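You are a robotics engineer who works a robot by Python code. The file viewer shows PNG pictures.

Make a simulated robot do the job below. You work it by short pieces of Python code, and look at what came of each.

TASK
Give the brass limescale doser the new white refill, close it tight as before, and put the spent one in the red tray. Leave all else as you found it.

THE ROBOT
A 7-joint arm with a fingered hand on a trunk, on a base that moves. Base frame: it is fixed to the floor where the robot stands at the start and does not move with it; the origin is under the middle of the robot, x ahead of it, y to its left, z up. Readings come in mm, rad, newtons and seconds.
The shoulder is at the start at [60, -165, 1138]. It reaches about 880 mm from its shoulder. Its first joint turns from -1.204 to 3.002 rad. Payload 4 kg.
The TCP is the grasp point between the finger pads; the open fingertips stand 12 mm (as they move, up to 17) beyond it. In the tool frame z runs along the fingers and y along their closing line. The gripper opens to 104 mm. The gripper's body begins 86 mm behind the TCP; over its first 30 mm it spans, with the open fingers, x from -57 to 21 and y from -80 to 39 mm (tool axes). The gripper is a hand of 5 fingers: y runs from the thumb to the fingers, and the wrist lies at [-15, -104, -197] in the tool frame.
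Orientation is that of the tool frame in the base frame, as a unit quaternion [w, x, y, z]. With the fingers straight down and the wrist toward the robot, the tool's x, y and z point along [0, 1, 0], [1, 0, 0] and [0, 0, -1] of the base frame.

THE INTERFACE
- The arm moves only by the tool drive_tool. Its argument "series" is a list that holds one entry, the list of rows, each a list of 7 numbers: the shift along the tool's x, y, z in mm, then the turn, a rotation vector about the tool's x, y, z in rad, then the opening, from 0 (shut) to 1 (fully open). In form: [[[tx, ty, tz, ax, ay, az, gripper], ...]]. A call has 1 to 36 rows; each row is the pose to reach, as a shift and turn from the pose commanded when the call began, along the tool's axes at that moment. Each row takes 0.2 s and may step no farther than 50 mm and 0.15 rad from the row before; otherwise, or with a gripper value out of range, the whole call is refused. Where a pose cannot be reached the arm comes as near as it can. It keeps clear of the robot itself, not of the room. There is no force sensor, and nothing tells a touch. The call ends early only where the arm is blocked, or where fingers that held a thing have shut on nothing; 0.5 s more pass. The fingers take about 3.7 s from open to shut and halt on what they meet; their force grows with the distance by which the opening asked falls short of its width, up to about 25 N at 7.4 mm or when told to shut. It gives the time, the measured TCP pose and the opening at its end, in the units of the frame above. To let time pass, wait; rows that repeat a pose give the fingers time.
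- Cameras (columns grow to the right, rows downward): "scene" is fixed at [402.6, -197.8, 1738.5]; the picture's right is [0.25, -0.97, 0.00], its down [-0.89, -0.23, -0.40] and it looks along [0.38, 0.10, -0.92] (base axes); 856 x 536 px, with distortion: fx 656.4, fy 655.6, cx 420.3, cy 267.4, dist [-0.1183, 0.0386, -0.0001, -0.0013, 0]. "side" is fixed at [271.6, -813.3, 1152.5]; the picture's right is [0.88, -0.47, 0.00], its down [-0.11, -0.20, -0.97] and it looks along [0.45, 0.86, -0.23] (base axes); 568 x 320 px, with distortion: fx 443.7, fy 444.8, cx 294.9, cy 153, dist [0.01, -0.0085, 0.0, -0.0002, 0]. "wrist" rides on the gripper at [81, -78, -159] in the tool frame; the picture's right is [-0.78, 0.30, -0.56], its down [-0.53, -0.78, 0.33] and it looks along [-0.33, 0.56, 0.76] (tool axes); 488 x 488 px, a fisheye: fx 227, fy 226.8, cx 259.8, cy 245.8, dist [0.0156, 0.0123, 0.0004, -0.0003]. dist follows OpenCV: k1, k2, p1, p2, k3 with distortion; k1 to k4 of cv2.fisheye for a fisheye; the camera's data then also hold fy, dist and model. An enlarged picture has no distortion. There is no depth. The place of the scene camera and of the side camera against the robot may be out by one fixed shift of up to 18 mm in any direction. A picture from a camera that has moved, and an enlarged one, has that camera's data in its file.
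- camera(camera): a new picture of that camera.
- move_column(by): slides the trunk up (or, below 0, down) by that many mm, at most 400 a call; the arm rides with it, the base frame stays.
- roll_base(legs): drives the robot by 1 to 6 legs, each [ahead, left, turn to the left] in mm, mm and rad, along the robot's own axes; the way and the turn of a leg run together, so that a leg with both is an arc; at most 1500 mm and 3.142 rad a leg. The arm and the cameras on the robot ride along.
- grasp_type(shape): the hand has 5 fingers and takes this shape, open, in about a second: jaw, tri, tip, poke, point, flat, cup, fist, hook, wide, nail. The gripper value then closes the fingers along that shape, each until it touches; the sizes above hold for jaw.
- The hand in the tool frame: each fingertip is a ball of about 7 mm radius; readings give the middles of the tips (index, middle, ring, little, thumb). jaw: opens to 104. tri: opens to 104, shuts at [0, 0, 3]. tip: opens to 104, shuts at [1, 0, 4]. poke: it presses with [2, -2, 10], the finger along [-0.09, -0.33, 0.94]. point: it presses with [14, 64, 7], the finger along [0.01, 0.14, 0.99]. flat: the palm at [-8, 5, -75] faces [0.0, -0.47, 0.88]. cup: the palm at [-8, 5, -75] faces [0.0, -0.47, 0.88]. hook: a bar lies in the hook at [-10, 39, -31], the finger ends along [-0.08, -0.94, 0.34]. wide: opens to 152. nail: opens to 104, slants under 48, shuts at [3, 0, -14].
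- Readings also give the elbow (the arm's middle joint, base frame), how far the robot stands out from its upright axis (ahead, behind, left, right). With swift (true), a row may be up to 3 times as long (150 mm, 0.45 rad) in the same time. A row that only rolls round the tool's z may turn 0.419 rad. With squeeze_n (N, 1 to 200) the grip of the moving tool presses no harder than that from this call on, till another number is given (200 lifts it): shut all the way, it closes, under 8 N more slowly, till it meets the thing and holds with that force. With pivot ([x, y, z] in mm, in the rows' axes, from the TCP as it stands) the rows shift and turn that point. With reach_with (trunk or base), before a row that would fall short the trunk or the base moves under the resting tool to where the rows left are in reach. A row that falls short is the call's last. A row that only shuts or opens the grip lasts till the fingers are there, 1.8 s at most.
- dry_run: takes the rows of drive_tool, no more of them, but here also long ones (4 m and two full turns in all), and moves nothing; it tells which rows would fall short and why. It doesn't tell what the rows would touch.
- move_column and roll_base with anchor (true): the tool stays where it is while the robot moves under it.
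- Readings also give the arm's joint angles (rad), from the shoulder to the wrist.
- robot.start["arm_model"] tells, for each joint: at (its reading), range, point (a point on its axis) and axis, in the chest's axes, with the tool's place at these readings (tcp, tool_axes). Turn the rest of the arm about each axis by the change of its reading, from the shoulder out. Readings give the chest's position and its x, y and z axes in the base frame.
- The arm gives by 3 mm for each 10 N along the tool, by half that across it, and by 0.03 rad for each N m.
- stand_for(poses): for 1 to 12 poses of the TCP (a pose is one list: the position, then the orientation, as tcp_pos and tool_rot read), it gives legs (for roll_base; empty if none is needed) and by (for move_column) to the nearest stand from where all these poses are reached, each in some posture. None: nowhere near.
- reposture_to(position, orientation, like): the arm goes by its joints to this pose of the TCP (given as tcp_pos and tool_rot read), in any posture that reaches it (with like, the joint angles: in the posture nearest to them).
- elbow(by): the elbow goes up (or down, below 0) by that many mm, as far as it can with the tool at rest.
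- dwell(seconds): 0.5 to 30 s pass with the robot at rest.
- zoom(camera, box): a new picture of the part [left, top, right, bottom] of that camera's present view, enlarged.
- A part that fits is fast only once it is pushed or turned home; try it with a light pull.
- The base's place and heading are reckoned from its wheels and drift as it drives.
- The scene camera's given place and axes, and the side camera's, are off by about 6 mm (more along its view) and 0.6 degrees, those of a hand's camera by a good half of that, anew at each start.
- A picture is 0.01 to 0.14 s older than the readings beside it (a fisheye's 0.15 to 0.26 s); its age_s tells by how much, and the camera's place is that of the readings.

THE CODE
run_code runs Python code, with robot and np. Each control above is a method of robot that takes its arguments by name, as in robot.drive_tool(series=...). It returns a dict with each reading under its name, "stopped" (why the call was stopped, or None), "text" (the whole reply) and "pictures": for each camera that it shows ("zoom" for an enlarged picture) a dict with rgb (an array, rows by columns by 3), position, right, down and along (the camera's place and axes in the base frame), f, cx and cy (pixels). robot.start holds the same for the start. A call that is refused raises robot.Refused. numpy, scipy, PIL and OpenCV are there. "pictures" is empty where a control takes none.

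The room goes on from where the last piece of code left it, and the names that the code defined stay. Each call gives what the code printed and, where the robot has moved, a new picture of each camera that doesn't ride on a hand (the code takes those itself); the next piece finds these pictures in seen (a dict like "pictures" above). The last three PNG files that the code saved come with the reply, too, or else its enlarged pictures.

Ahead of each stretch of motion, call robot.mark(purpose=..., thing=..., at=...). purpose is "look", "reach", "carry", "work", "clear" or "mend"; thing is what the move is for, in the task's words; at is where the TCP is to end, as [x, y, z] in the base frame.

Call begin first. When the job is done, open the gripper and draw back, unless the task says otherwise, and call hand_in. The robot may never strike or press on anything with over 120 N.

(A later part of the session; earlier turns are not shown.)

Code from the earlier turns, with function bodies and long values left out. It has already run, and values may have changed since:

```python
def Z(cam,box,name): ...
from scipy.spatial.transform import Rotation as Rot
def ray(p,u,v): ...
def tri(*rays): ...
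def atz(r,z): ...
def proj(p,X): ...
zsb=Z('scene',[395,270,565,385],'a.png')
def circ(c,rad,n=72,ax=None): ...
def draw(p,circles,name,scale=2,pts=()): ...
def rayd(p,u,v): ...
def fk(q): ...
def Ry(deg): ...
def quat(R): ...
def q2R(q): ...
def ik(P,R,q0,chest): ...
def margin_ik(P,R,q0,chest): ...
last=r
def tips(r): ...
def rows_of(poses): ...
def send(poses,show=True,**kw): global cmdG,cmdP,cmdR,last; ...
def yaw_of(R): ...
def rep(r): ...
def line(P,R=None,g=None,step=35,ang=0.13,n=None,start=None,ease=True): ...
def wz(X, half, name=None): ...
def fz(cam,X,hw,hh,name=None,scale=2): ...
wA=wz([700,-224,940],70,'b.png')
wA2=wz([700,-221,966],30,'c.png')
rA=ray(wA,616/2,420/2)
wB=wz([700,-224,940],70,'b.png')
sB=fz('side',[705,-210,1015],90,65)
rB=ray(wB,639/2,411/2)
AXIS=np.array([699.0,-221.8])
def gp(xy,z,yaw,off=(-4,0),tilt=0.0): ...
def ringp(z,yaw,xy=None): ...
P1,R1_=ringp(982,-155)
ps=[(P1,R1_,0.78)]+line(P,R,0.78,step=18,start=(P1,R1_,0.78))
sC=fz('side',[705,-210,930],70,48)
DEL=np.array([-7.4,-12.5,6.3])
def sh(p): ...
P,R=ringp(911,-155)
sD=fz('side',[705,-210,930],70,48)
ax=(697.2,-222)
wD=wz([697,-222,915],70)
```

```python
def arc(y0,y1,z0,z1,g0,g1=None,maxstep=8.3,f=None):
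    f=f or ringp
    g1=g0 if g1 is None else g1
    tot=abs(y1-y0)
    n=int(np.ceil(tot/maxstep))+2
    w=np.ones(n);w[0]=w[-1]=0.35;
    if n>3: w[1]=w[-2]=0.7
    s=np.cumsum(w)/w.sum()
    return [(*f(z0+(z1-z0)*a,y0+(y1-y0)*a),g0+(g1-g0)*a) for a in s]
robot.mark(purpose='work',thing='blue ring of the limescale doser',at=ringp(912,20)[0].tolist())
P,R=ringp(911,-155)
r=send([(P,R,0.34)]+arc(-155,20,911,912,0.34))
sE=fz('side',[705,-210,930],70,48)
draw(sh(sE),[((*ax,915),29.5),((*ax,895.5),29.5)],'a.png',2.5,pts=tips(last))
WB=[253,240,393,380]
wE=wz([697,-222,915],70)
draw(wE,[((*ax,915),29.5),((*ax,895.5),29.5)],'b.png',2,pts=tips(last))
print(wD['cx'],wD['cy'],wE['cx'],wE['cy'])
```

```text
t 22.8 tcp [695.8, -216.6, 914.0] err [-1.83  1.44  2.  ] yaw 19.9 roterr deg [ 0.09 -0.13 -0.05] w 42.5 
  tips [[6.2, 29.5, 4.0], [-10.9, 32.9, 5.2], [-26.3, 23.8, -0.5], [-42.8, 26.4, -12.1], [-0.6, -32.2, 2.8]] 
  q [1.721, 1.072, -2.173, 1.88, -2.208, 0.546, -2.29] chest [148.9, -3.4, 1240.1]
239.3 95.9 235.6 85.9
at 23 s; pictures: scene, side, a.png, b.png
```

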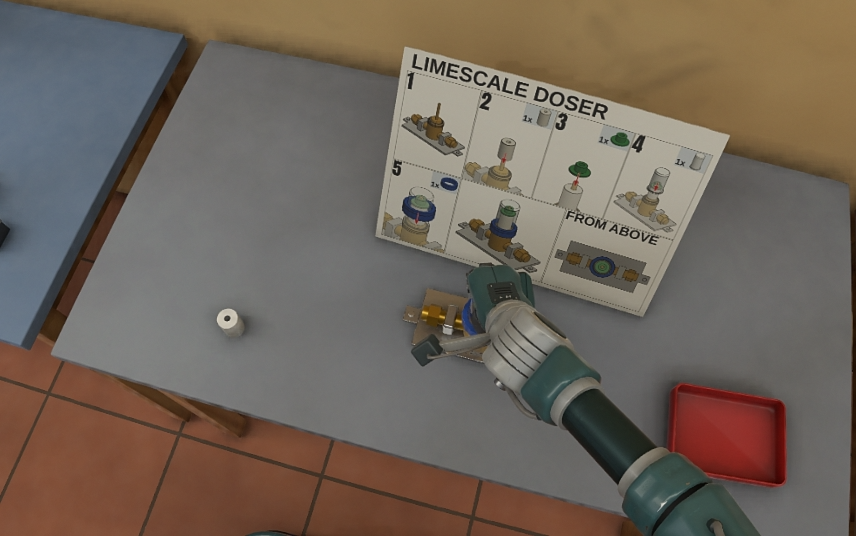

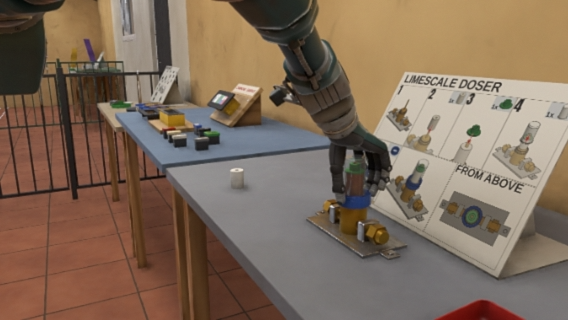

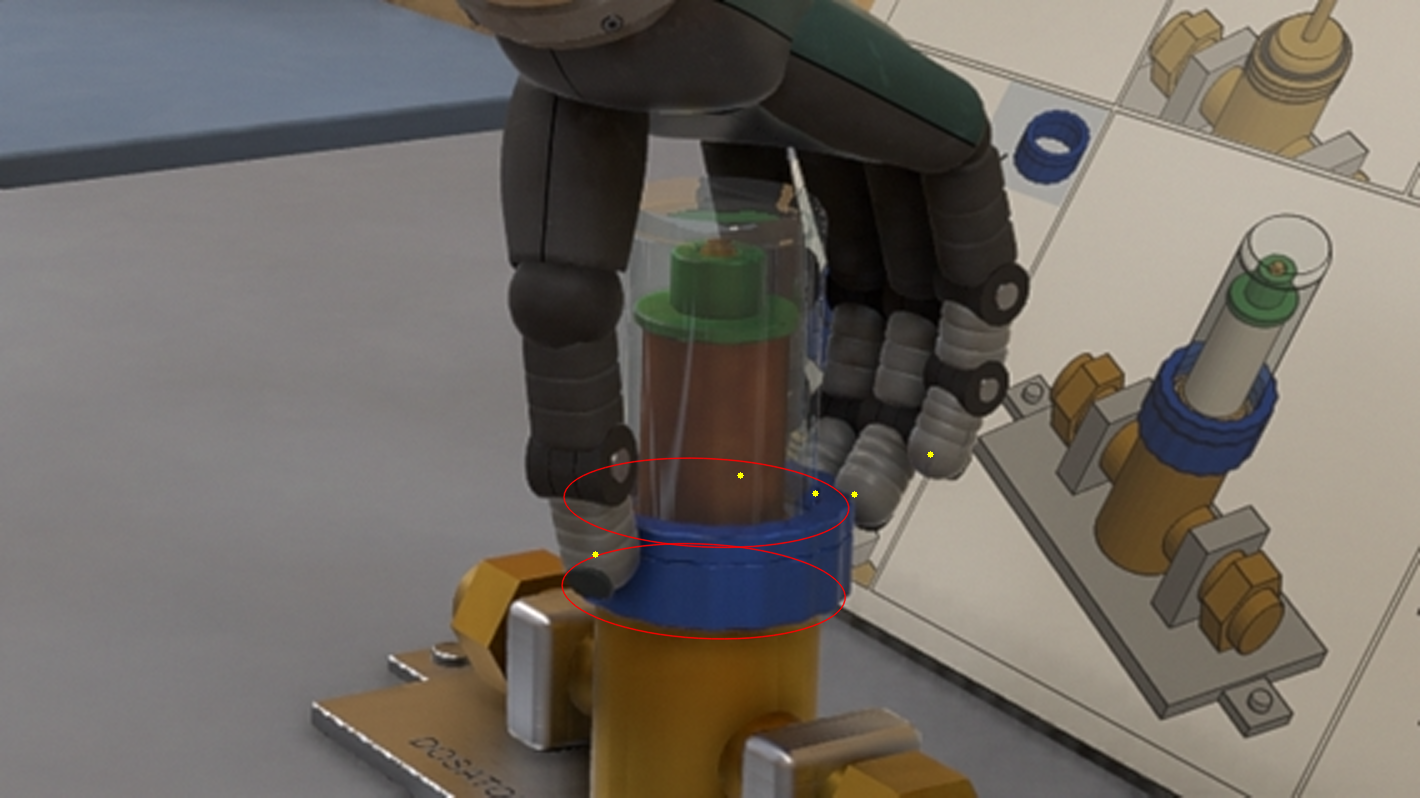

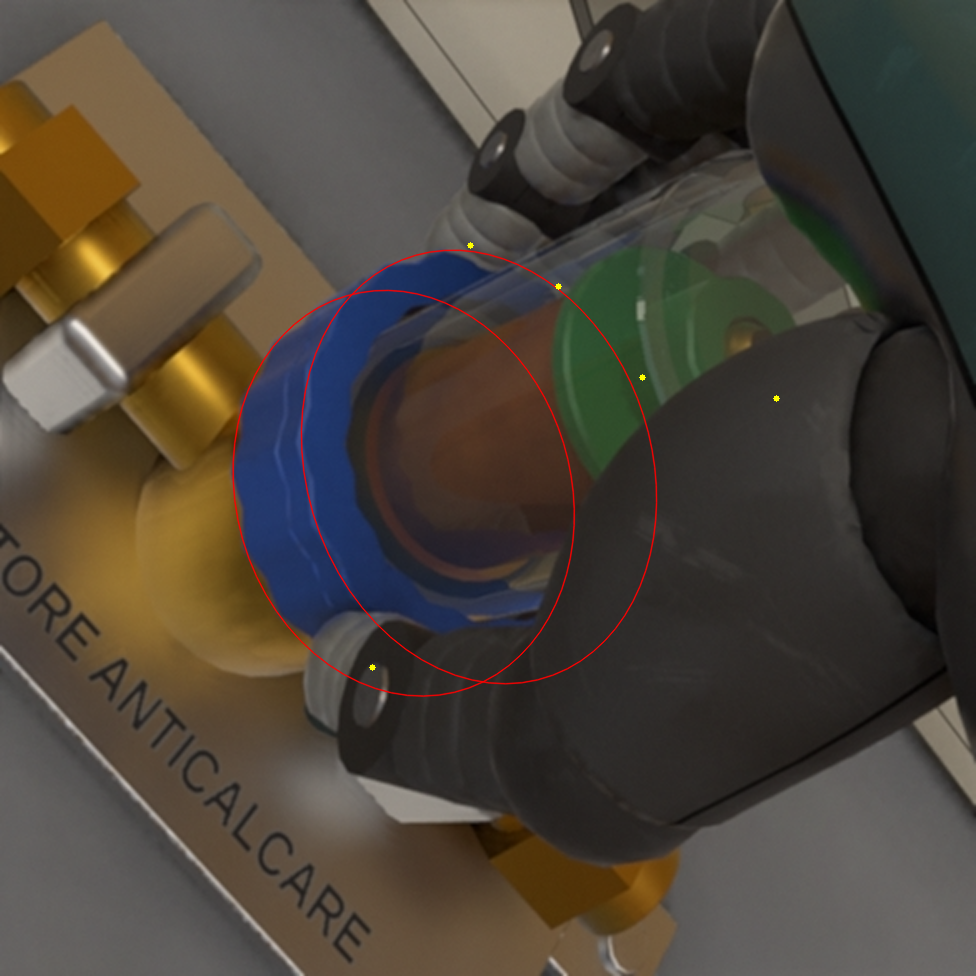

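```python
def blue_edge(p,cols=range(282,312)):
    im=p['rgb'].astype(float);b=im[...,2]-im[...,0]
    out=[]
    for c in cols:
        col=b[:,c];idx=np.where(col>25)[0]
        if len(idx)==0: continue
        i=idx[idx<275].max()
        hi=col[i-5:i-2].mean();lo=col[i+4:i+7].mean()
        out.append(i-3+np.clip((col[i-3:i+5]-lo)/(hi-lo),0,1).sum())
    return np.mean(out)
def ring_rise(p): return (blue_edge(sD)-blue_edge(p))/ (proj(sh(p),[680,-246,895])[0,1]-proj(sh(p),[680,-246,896])[0,1])
print('rise',ring_rise(sE),ring_rise(sC))
def unscrew(zprev,z0,pull=2.5):
    robot.mark(purpose='reach',thing='blue ring of the limescale doser',at=ringp(z0,-155)[0].tolist())
    send([(*ringp(zprev,20),0.70)]+arc(20,-155,zprev,z0,0.70),show=False)
    robot.mark(purpose='work',thing='blue ring of the limescale doser',at=ringp(z0+1.5+pull,20)[0].tolist())
    send([(*ringp(z0,-155),0.36)]+arc(-155,20,z0,z0+1.5+pull,0.36))
    s=fz('side',[705,-210,930],70,48)
    draw(sh(s),[((*ax,915),29.5),((*ax,895.5),29.5)],'a.png',2.5)
    w=wz([697,-222,915],70,'b.png')
    print('rise',ring_rise(s))
    return s,w
sF,wF=unscrew(912,911.5)
```

```text
rise 1.5002014854998165 0.03511253818231099
t 35.3 tcp [696.6, -216.5, 915.2] err [-1.03  1.54 -0.3 ] yaw 20.2 roterr deg [-0.1  0.   0.2] w 43.9 
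  tips [[5.7, 30.1, 3.8], [-10.9, 32.3, 3.0], [-28.1, 23.9, -0.1], [-43.1, 25.8, -11.7], [-0.9, -33.2, 3.1]] 
  q [1.721, 1.079, -2.159, 1.887, -2.192, 0.562, -2.311] chest [148.7, -2.9, 1238.8]
rise 2.8892378008704256
at 35 s; pictures: scene, side, a.png, b.png
```

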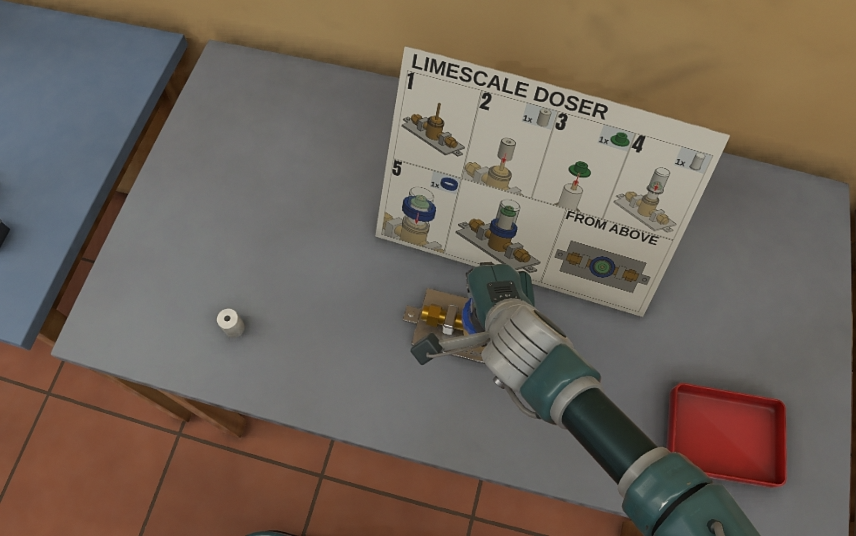

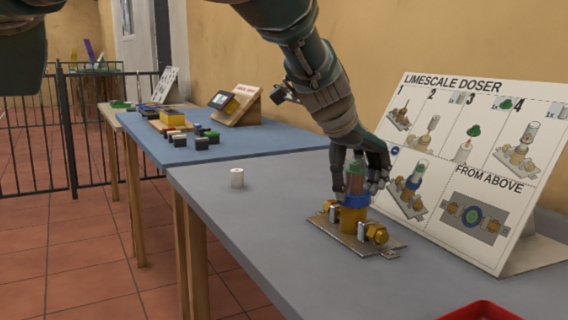

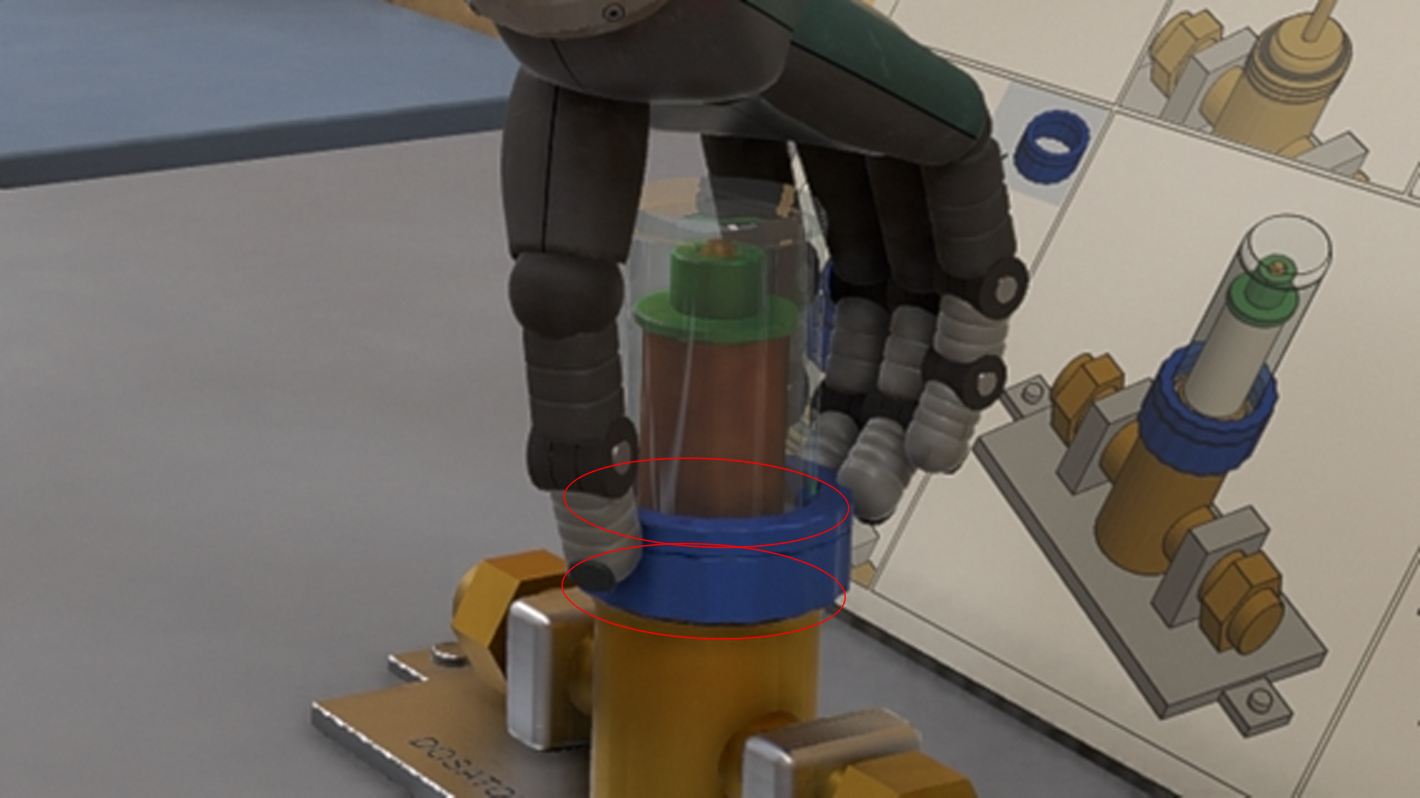

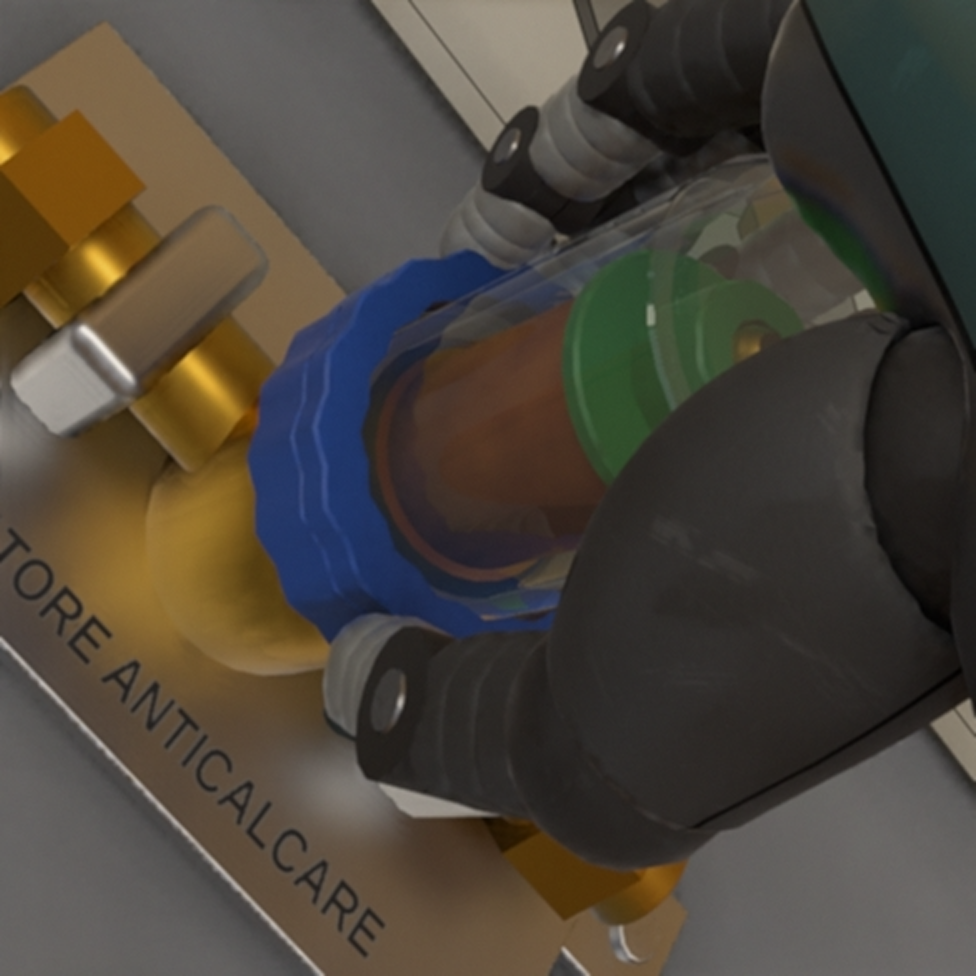

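```python
sG,wG=unscrew(915.5,912.5)
```

```text
t 47.7 tcp [695.1, -216.3, 916.1] err [-2.53  1.74 -0.4 ] yaw 19.8 roterr deg [-0.19  0.07 -0.21] w 43.8 
  tips [[6.1, 30.8, 4.5], [-11.1, 31.5, 4.5], [-26.5, 23.9, 1.1], [-41.8, 25.9, -11.9], [-0.3, -33.6, 3.2]] 
  q [1.747, 1.073, -2.18, 1.89, -2.189, 0.565, -2.297] chest [150.1, -3.9, 1238.3]
rise 4.6091308476733595
at 48 s; pictures: scene, side, a.png, b.png
```

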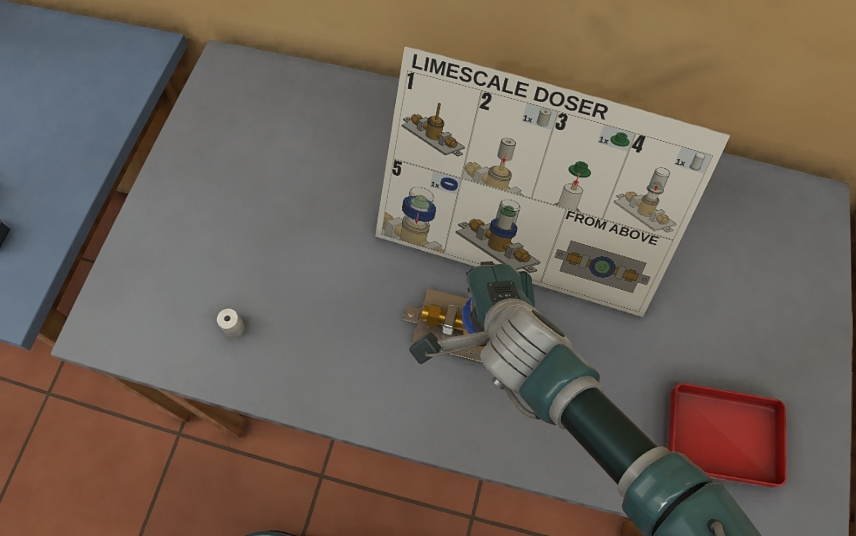

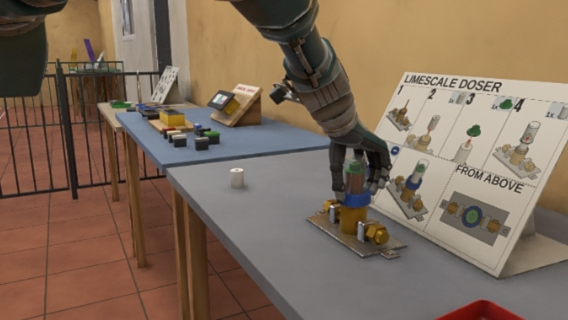

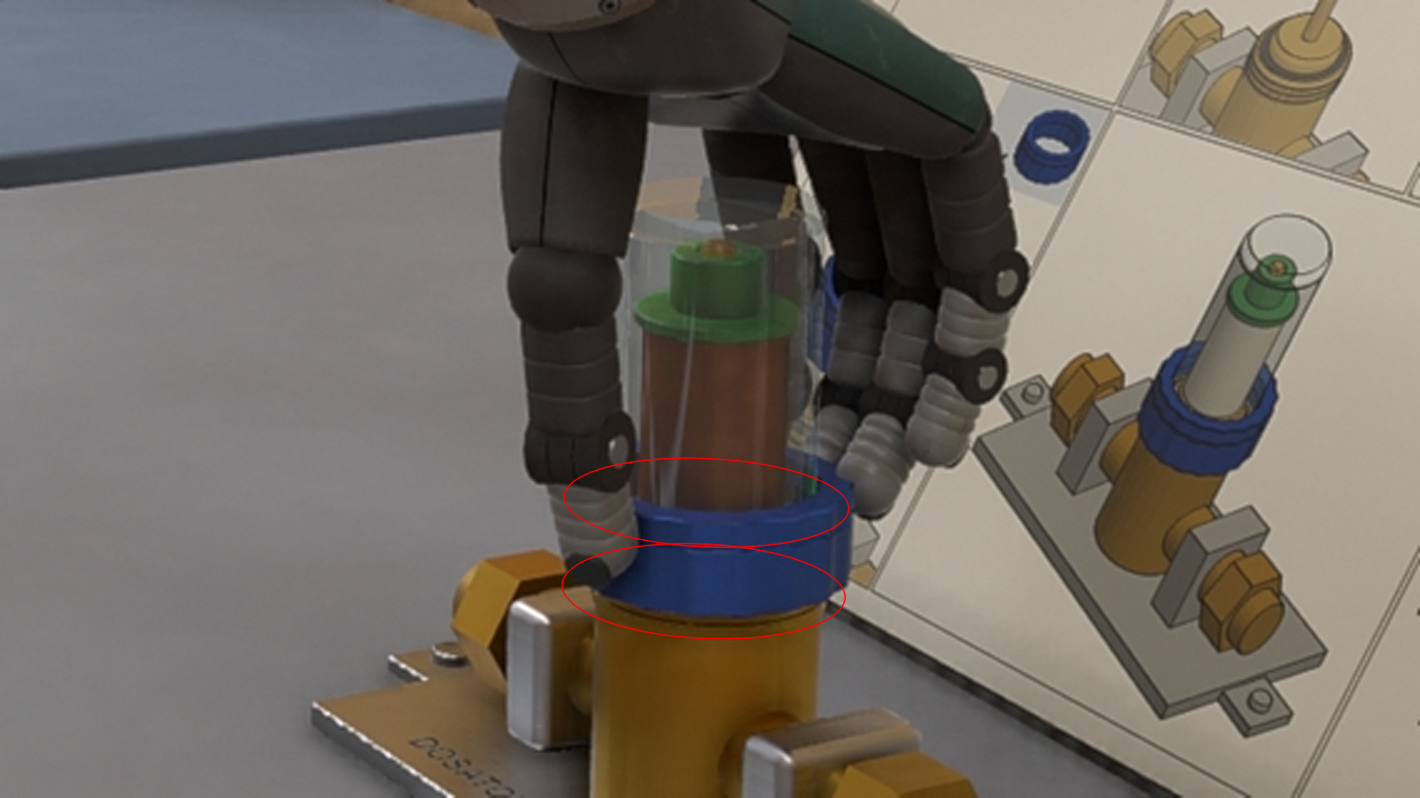

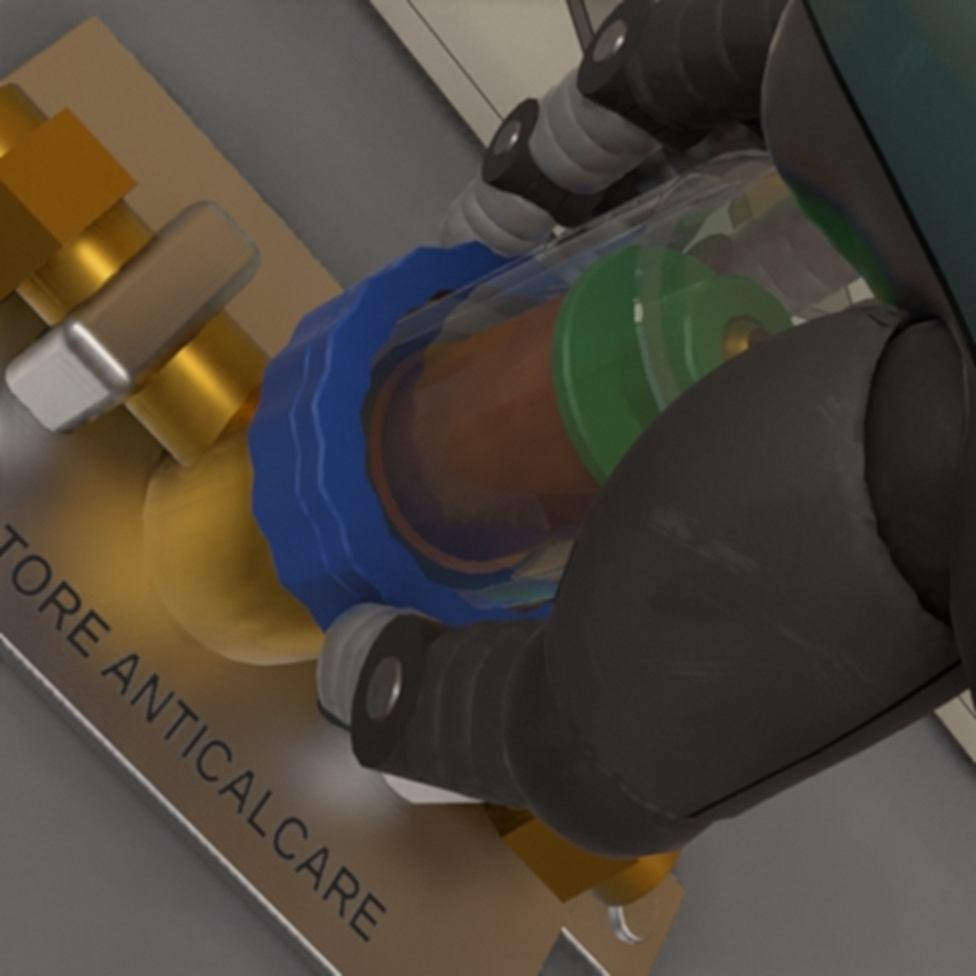

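```python
sH,wH=unscrew(916.5,913.5)
```

```text
t 60.2 tcp [694.6, -218.9, 915.9] err [-3.03 -0.86 -1.6 ] yaw 19.8 roterr deg [-0.06  0.26 -0.21] w 44.2 
  tips [[6.4, 31.5, 3.4], [-10.4, 32.7, 4.1], [-28.4, 26.9, 1.5], [-43.5, 28.1, -11.8], [-0.9, -32.1, 3.1]] 
  q [1.7, 1.08, -2.135, 1.881, -2.187, 0.574, -2.316] chest [149.0, -4.4, 1240.6]
rise 5.900737948644491
at 60 s; pictures: scene, side, a.png, b.png
```

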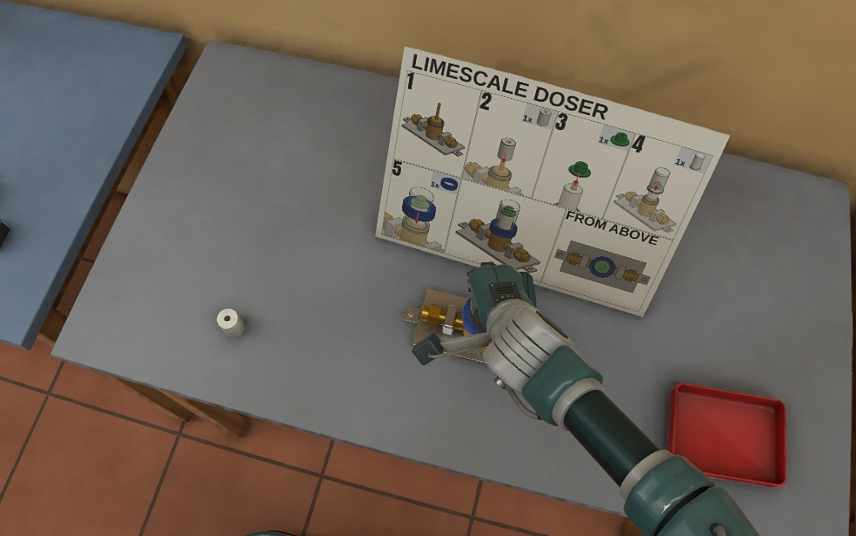

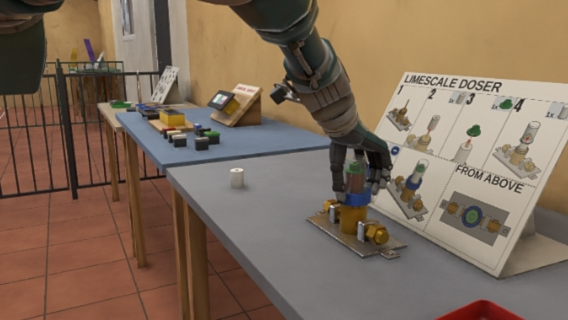

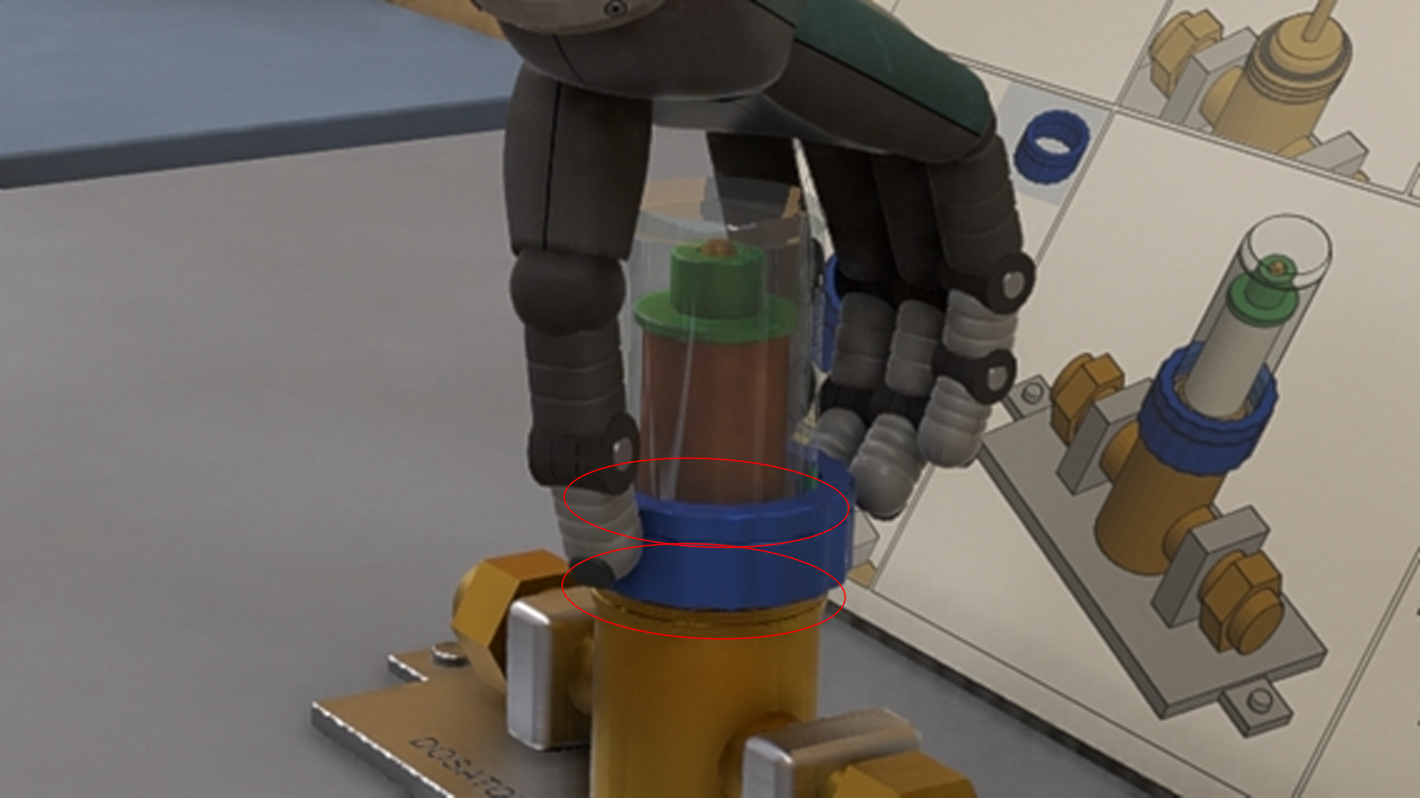

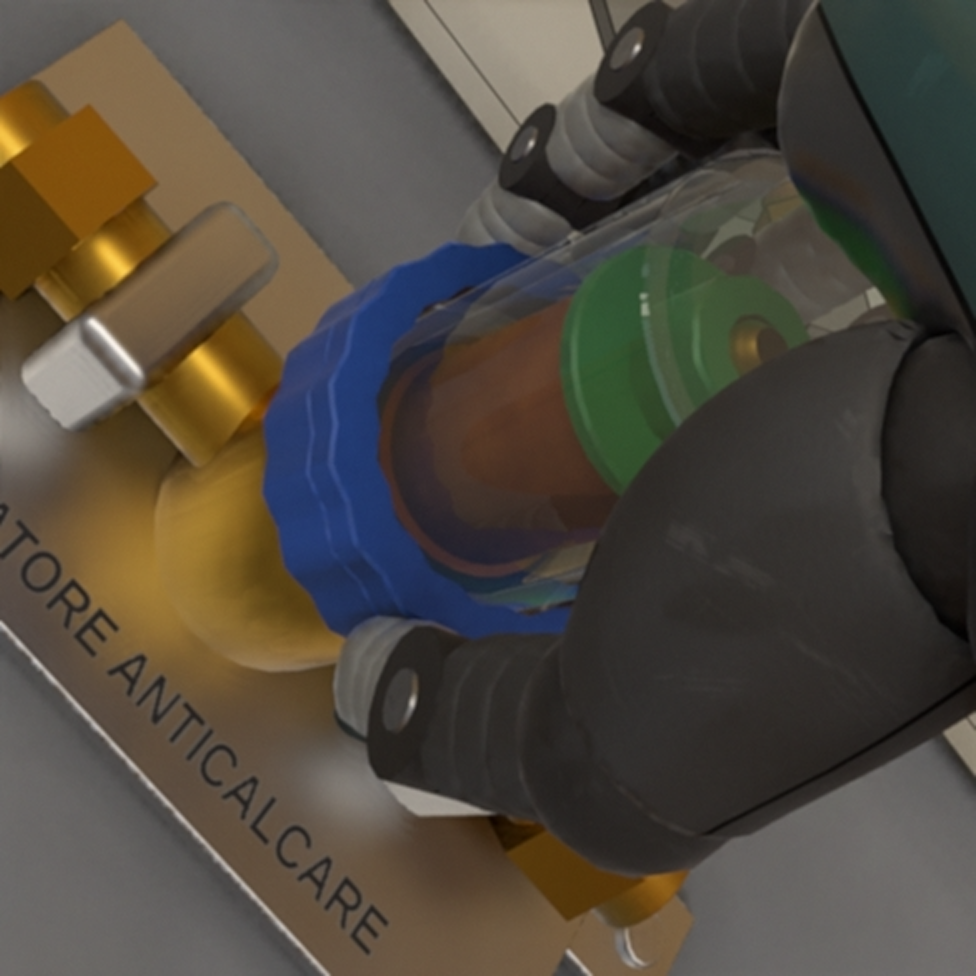

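```python
print(last['text'].split('joints allow')[1][:60] if 'joints allow' in last['text'] else '')
ps=arc(20,48,917.5,920,0.36)
print(robot.dry_run(series=[rows_of(ps)])['text'])
z=fz('side',[705,-210,893],36,22,'a.png',2.5)
```

```text
a turn about the tool's z of: [5.934, -0.175]
trunk travel 
would fall short: row 4, 5, 6 (row 4: joint 7 at its end (1 is at the shoulder); short by 2.0 mm and 0.07 rad; another posture of the arm reaches the last pose; with reach_with the robot looks for a place from which the rows are in reach)
fingertips at the last pose, as now bent (base frame): [[711.0, -190.0, 918.0], [724.0, -201.0, 918.0], [732.0, -217.0, 921.0], [744.0, -226.0, 934.0], [673.0, -243.0, 917.0]]
at 60 s; pictures: scene, side, a.png
```

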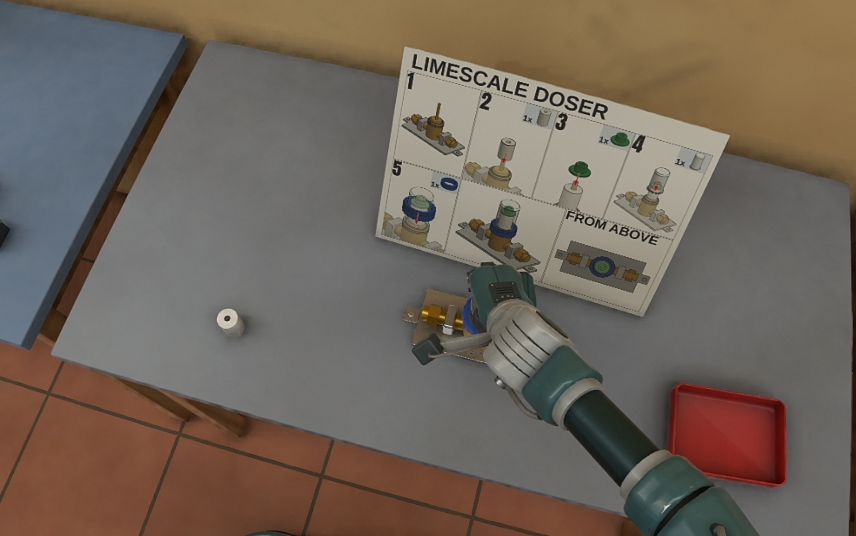

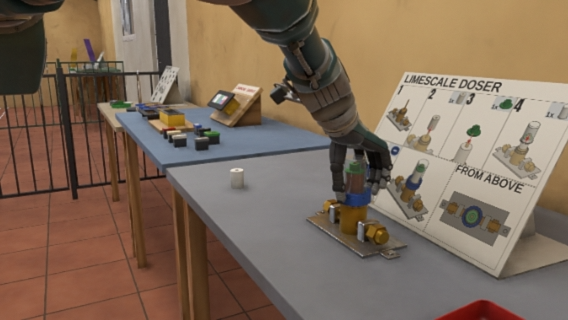

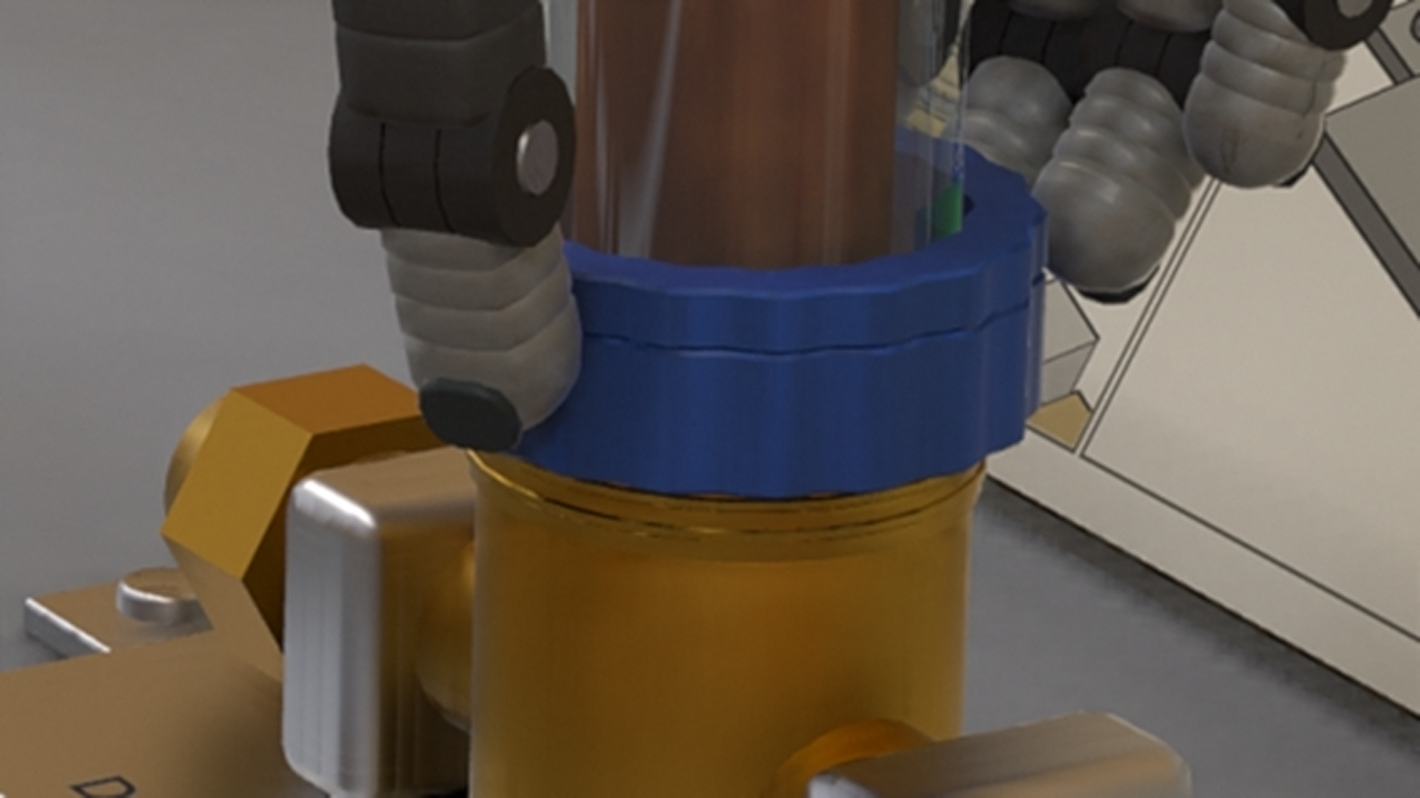

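```python
robot.mark(purpose='work',thing='blue ring of the limescale doser',at=ringp(921.5,20)[0].tolist())
send([(*ringp(919.5,20),0.36),(*ringp(921.5,20),0.36)])
s=fz('side',[705,-210,930],70,48,'a.png',2.5);print(ring_rise(s))
```

```text
t 60.8 tcp [694.7, -219.0, 916.3] err [-2.93 -0.96 -5.2 ] yaw 19.6 roterr deg [ 0.04  0.19 -0.37] w 44.3 
  tips [[6.4, 31.5, 3.4], [-10.4, 32.7, 4.1], [-28.4, 26.9, 1.5], [-43.5, 28.1, -11.8], [0.1, -32.5, 3.3]] 
  q [1.705, 1.082, -2.135, 1.883, -2.18, 0.578, -2.321] chest [150.9, -6.4, 1241.4]
5.910232770325181
at 61 s; pictures: scene, side, a.png
```

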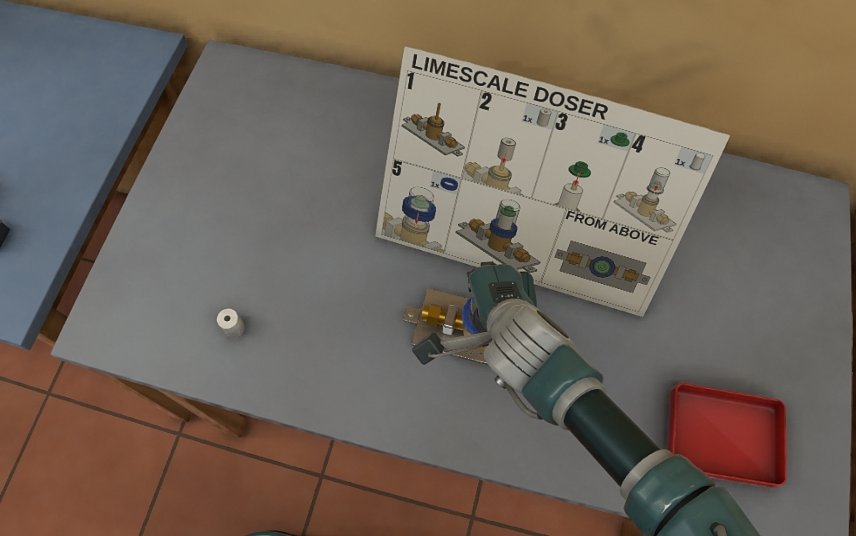

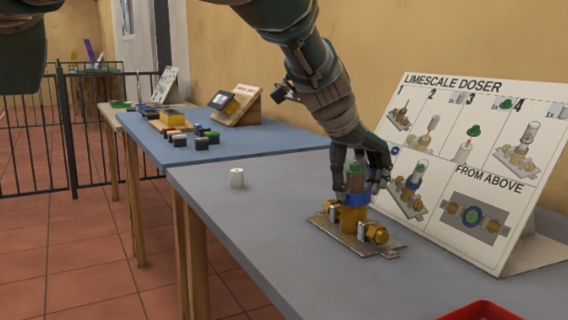

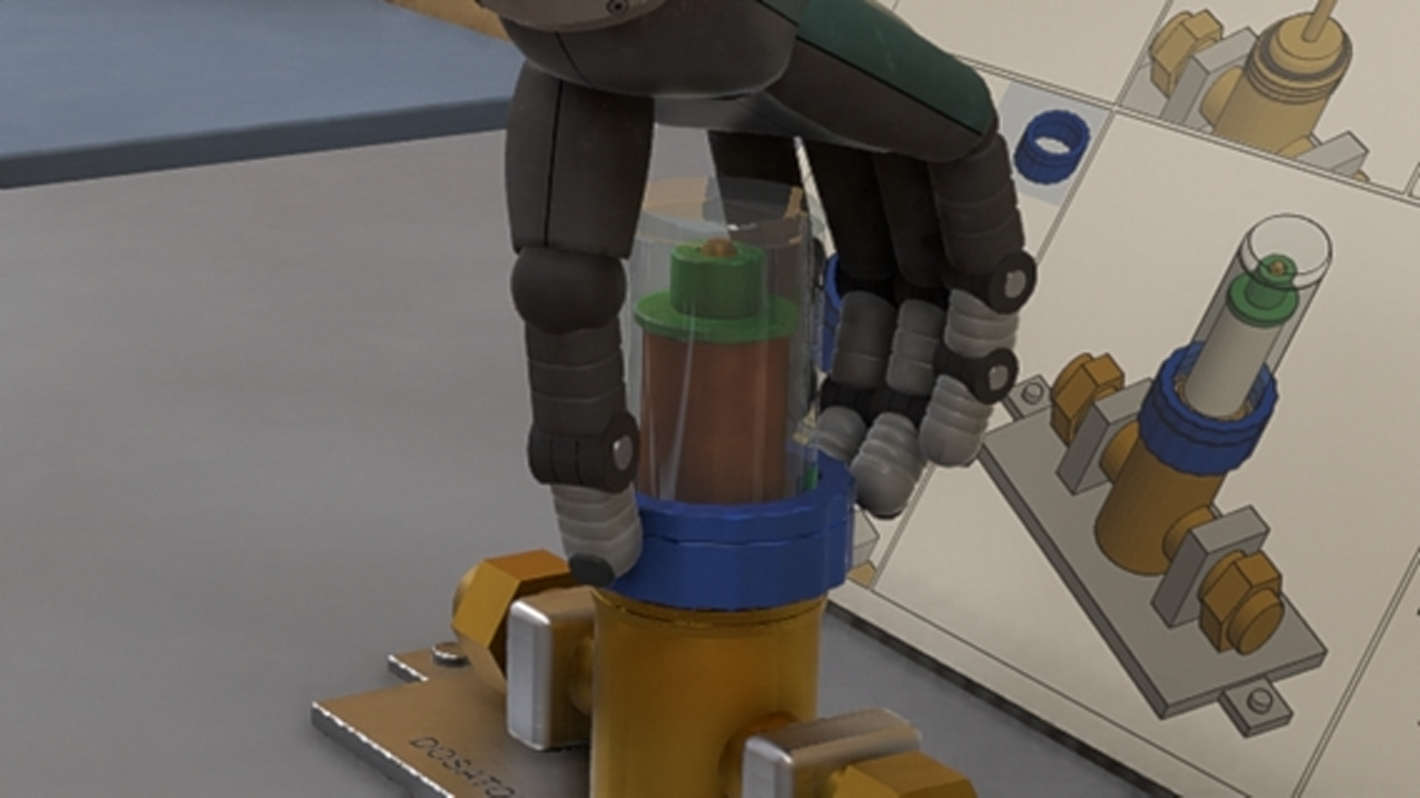

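```python
send([(*ringp(916,20),0.36)],show=False)
sI,wI=unscrew(916,915)
```

```text
t 73.6 tcp [694.3, -217.7, 918.2] err [-3.33  0.34 -0.8 ] yaw 19.5 roterr deg [ 0.1   0.28 -0.53] w 45.0 
  tips [[7.2, 32.7, 5.5], [-10.8, 34.0, 4.0], [-27.8, 27.4, -0.6], [-42.0, 28.3, -12.4], [-0.8, -31.0, 3.4]] 
  q [1.712, 1.084, -2.138, 1.887, -2.178, 0.578, -2.316] chest [148.6, -4.8, 1239.5]
rise 7.411319460662572
at 74 s; pictures: scene, side, a.png, b.png
```

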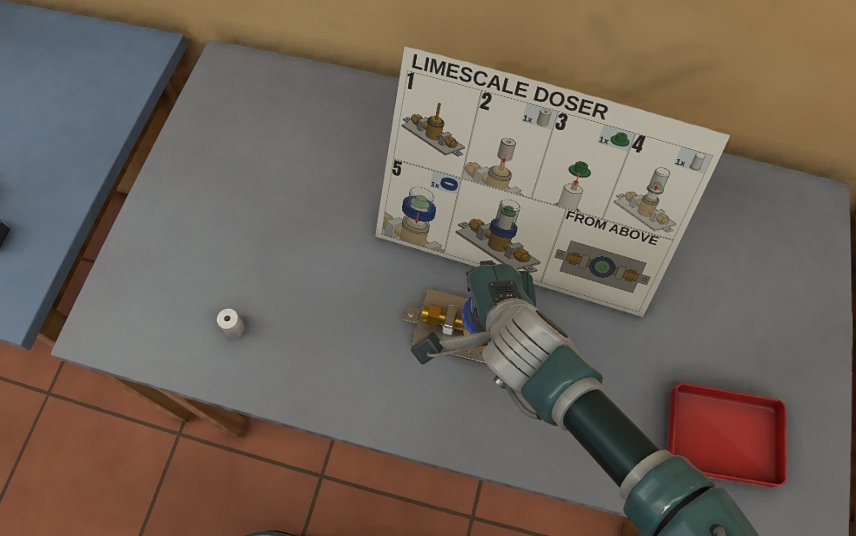

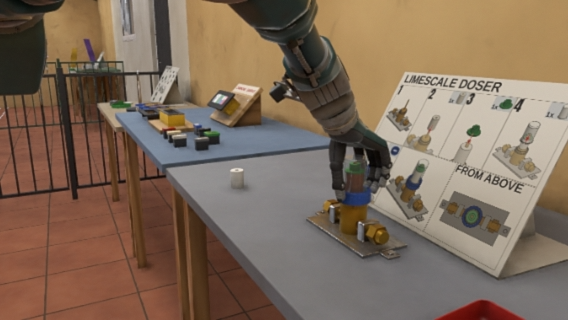

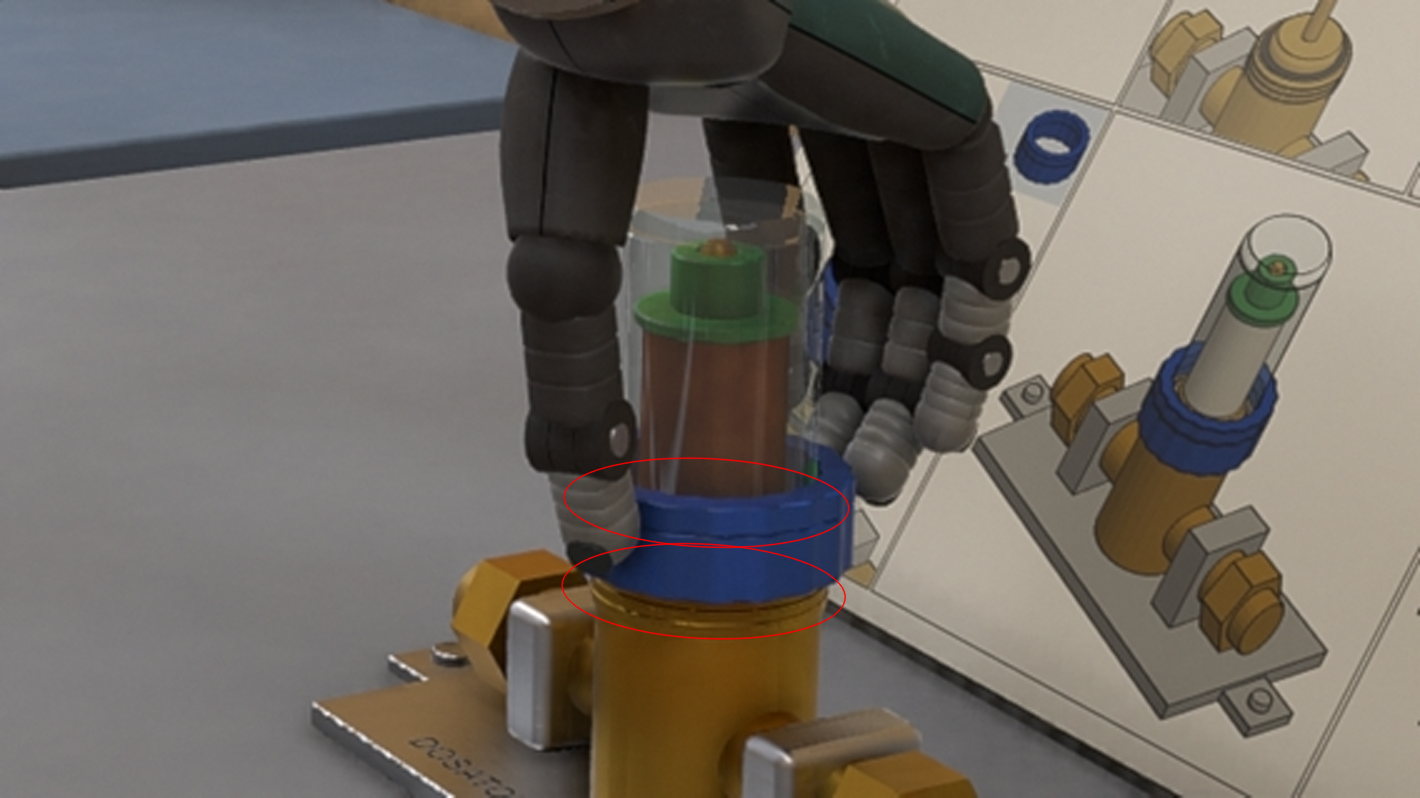

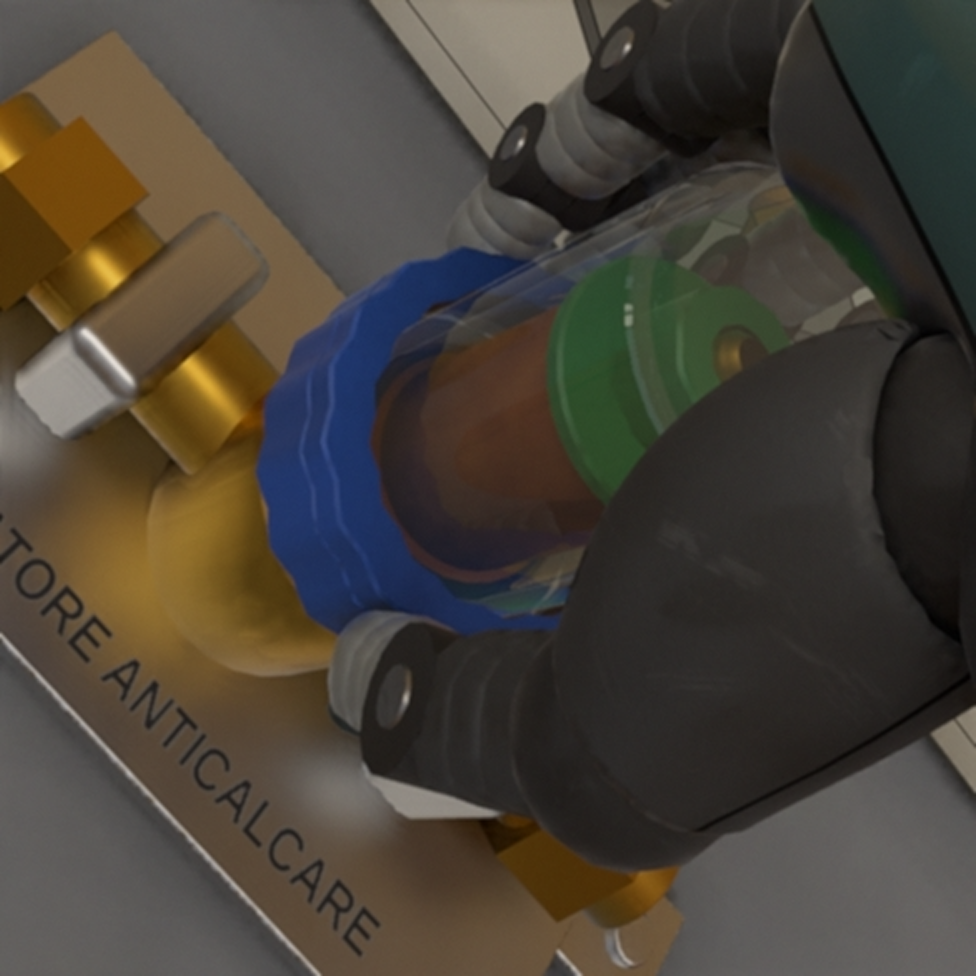

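```python
sJ,wJ=unscrew(918,916.5,pull=3)
```

```text
t 86.3 tcp [694.6, -216.5, 920.8] err [-3.03  1.54 -0.2 ] yaw 19.8 roterr deg [-0.   -0.06 -0.21] w 44.5 
  tips [[5.7, 31.9, 4.0], [-11.4, 32.5, 4.3], [-27.0, 26.0, 0.0], [-43.1, 28.9, -11.8], [-1.2, -31.0, 3.5]] 
  q [1.719, 1.087, -2.14, 1.89, -2.175, 0.576, -2.325] chest [148.8, -4.7, 1238.2]
rise 8.725666711098254
at 86 s; pictures: scene, side, a.png, b.png
```

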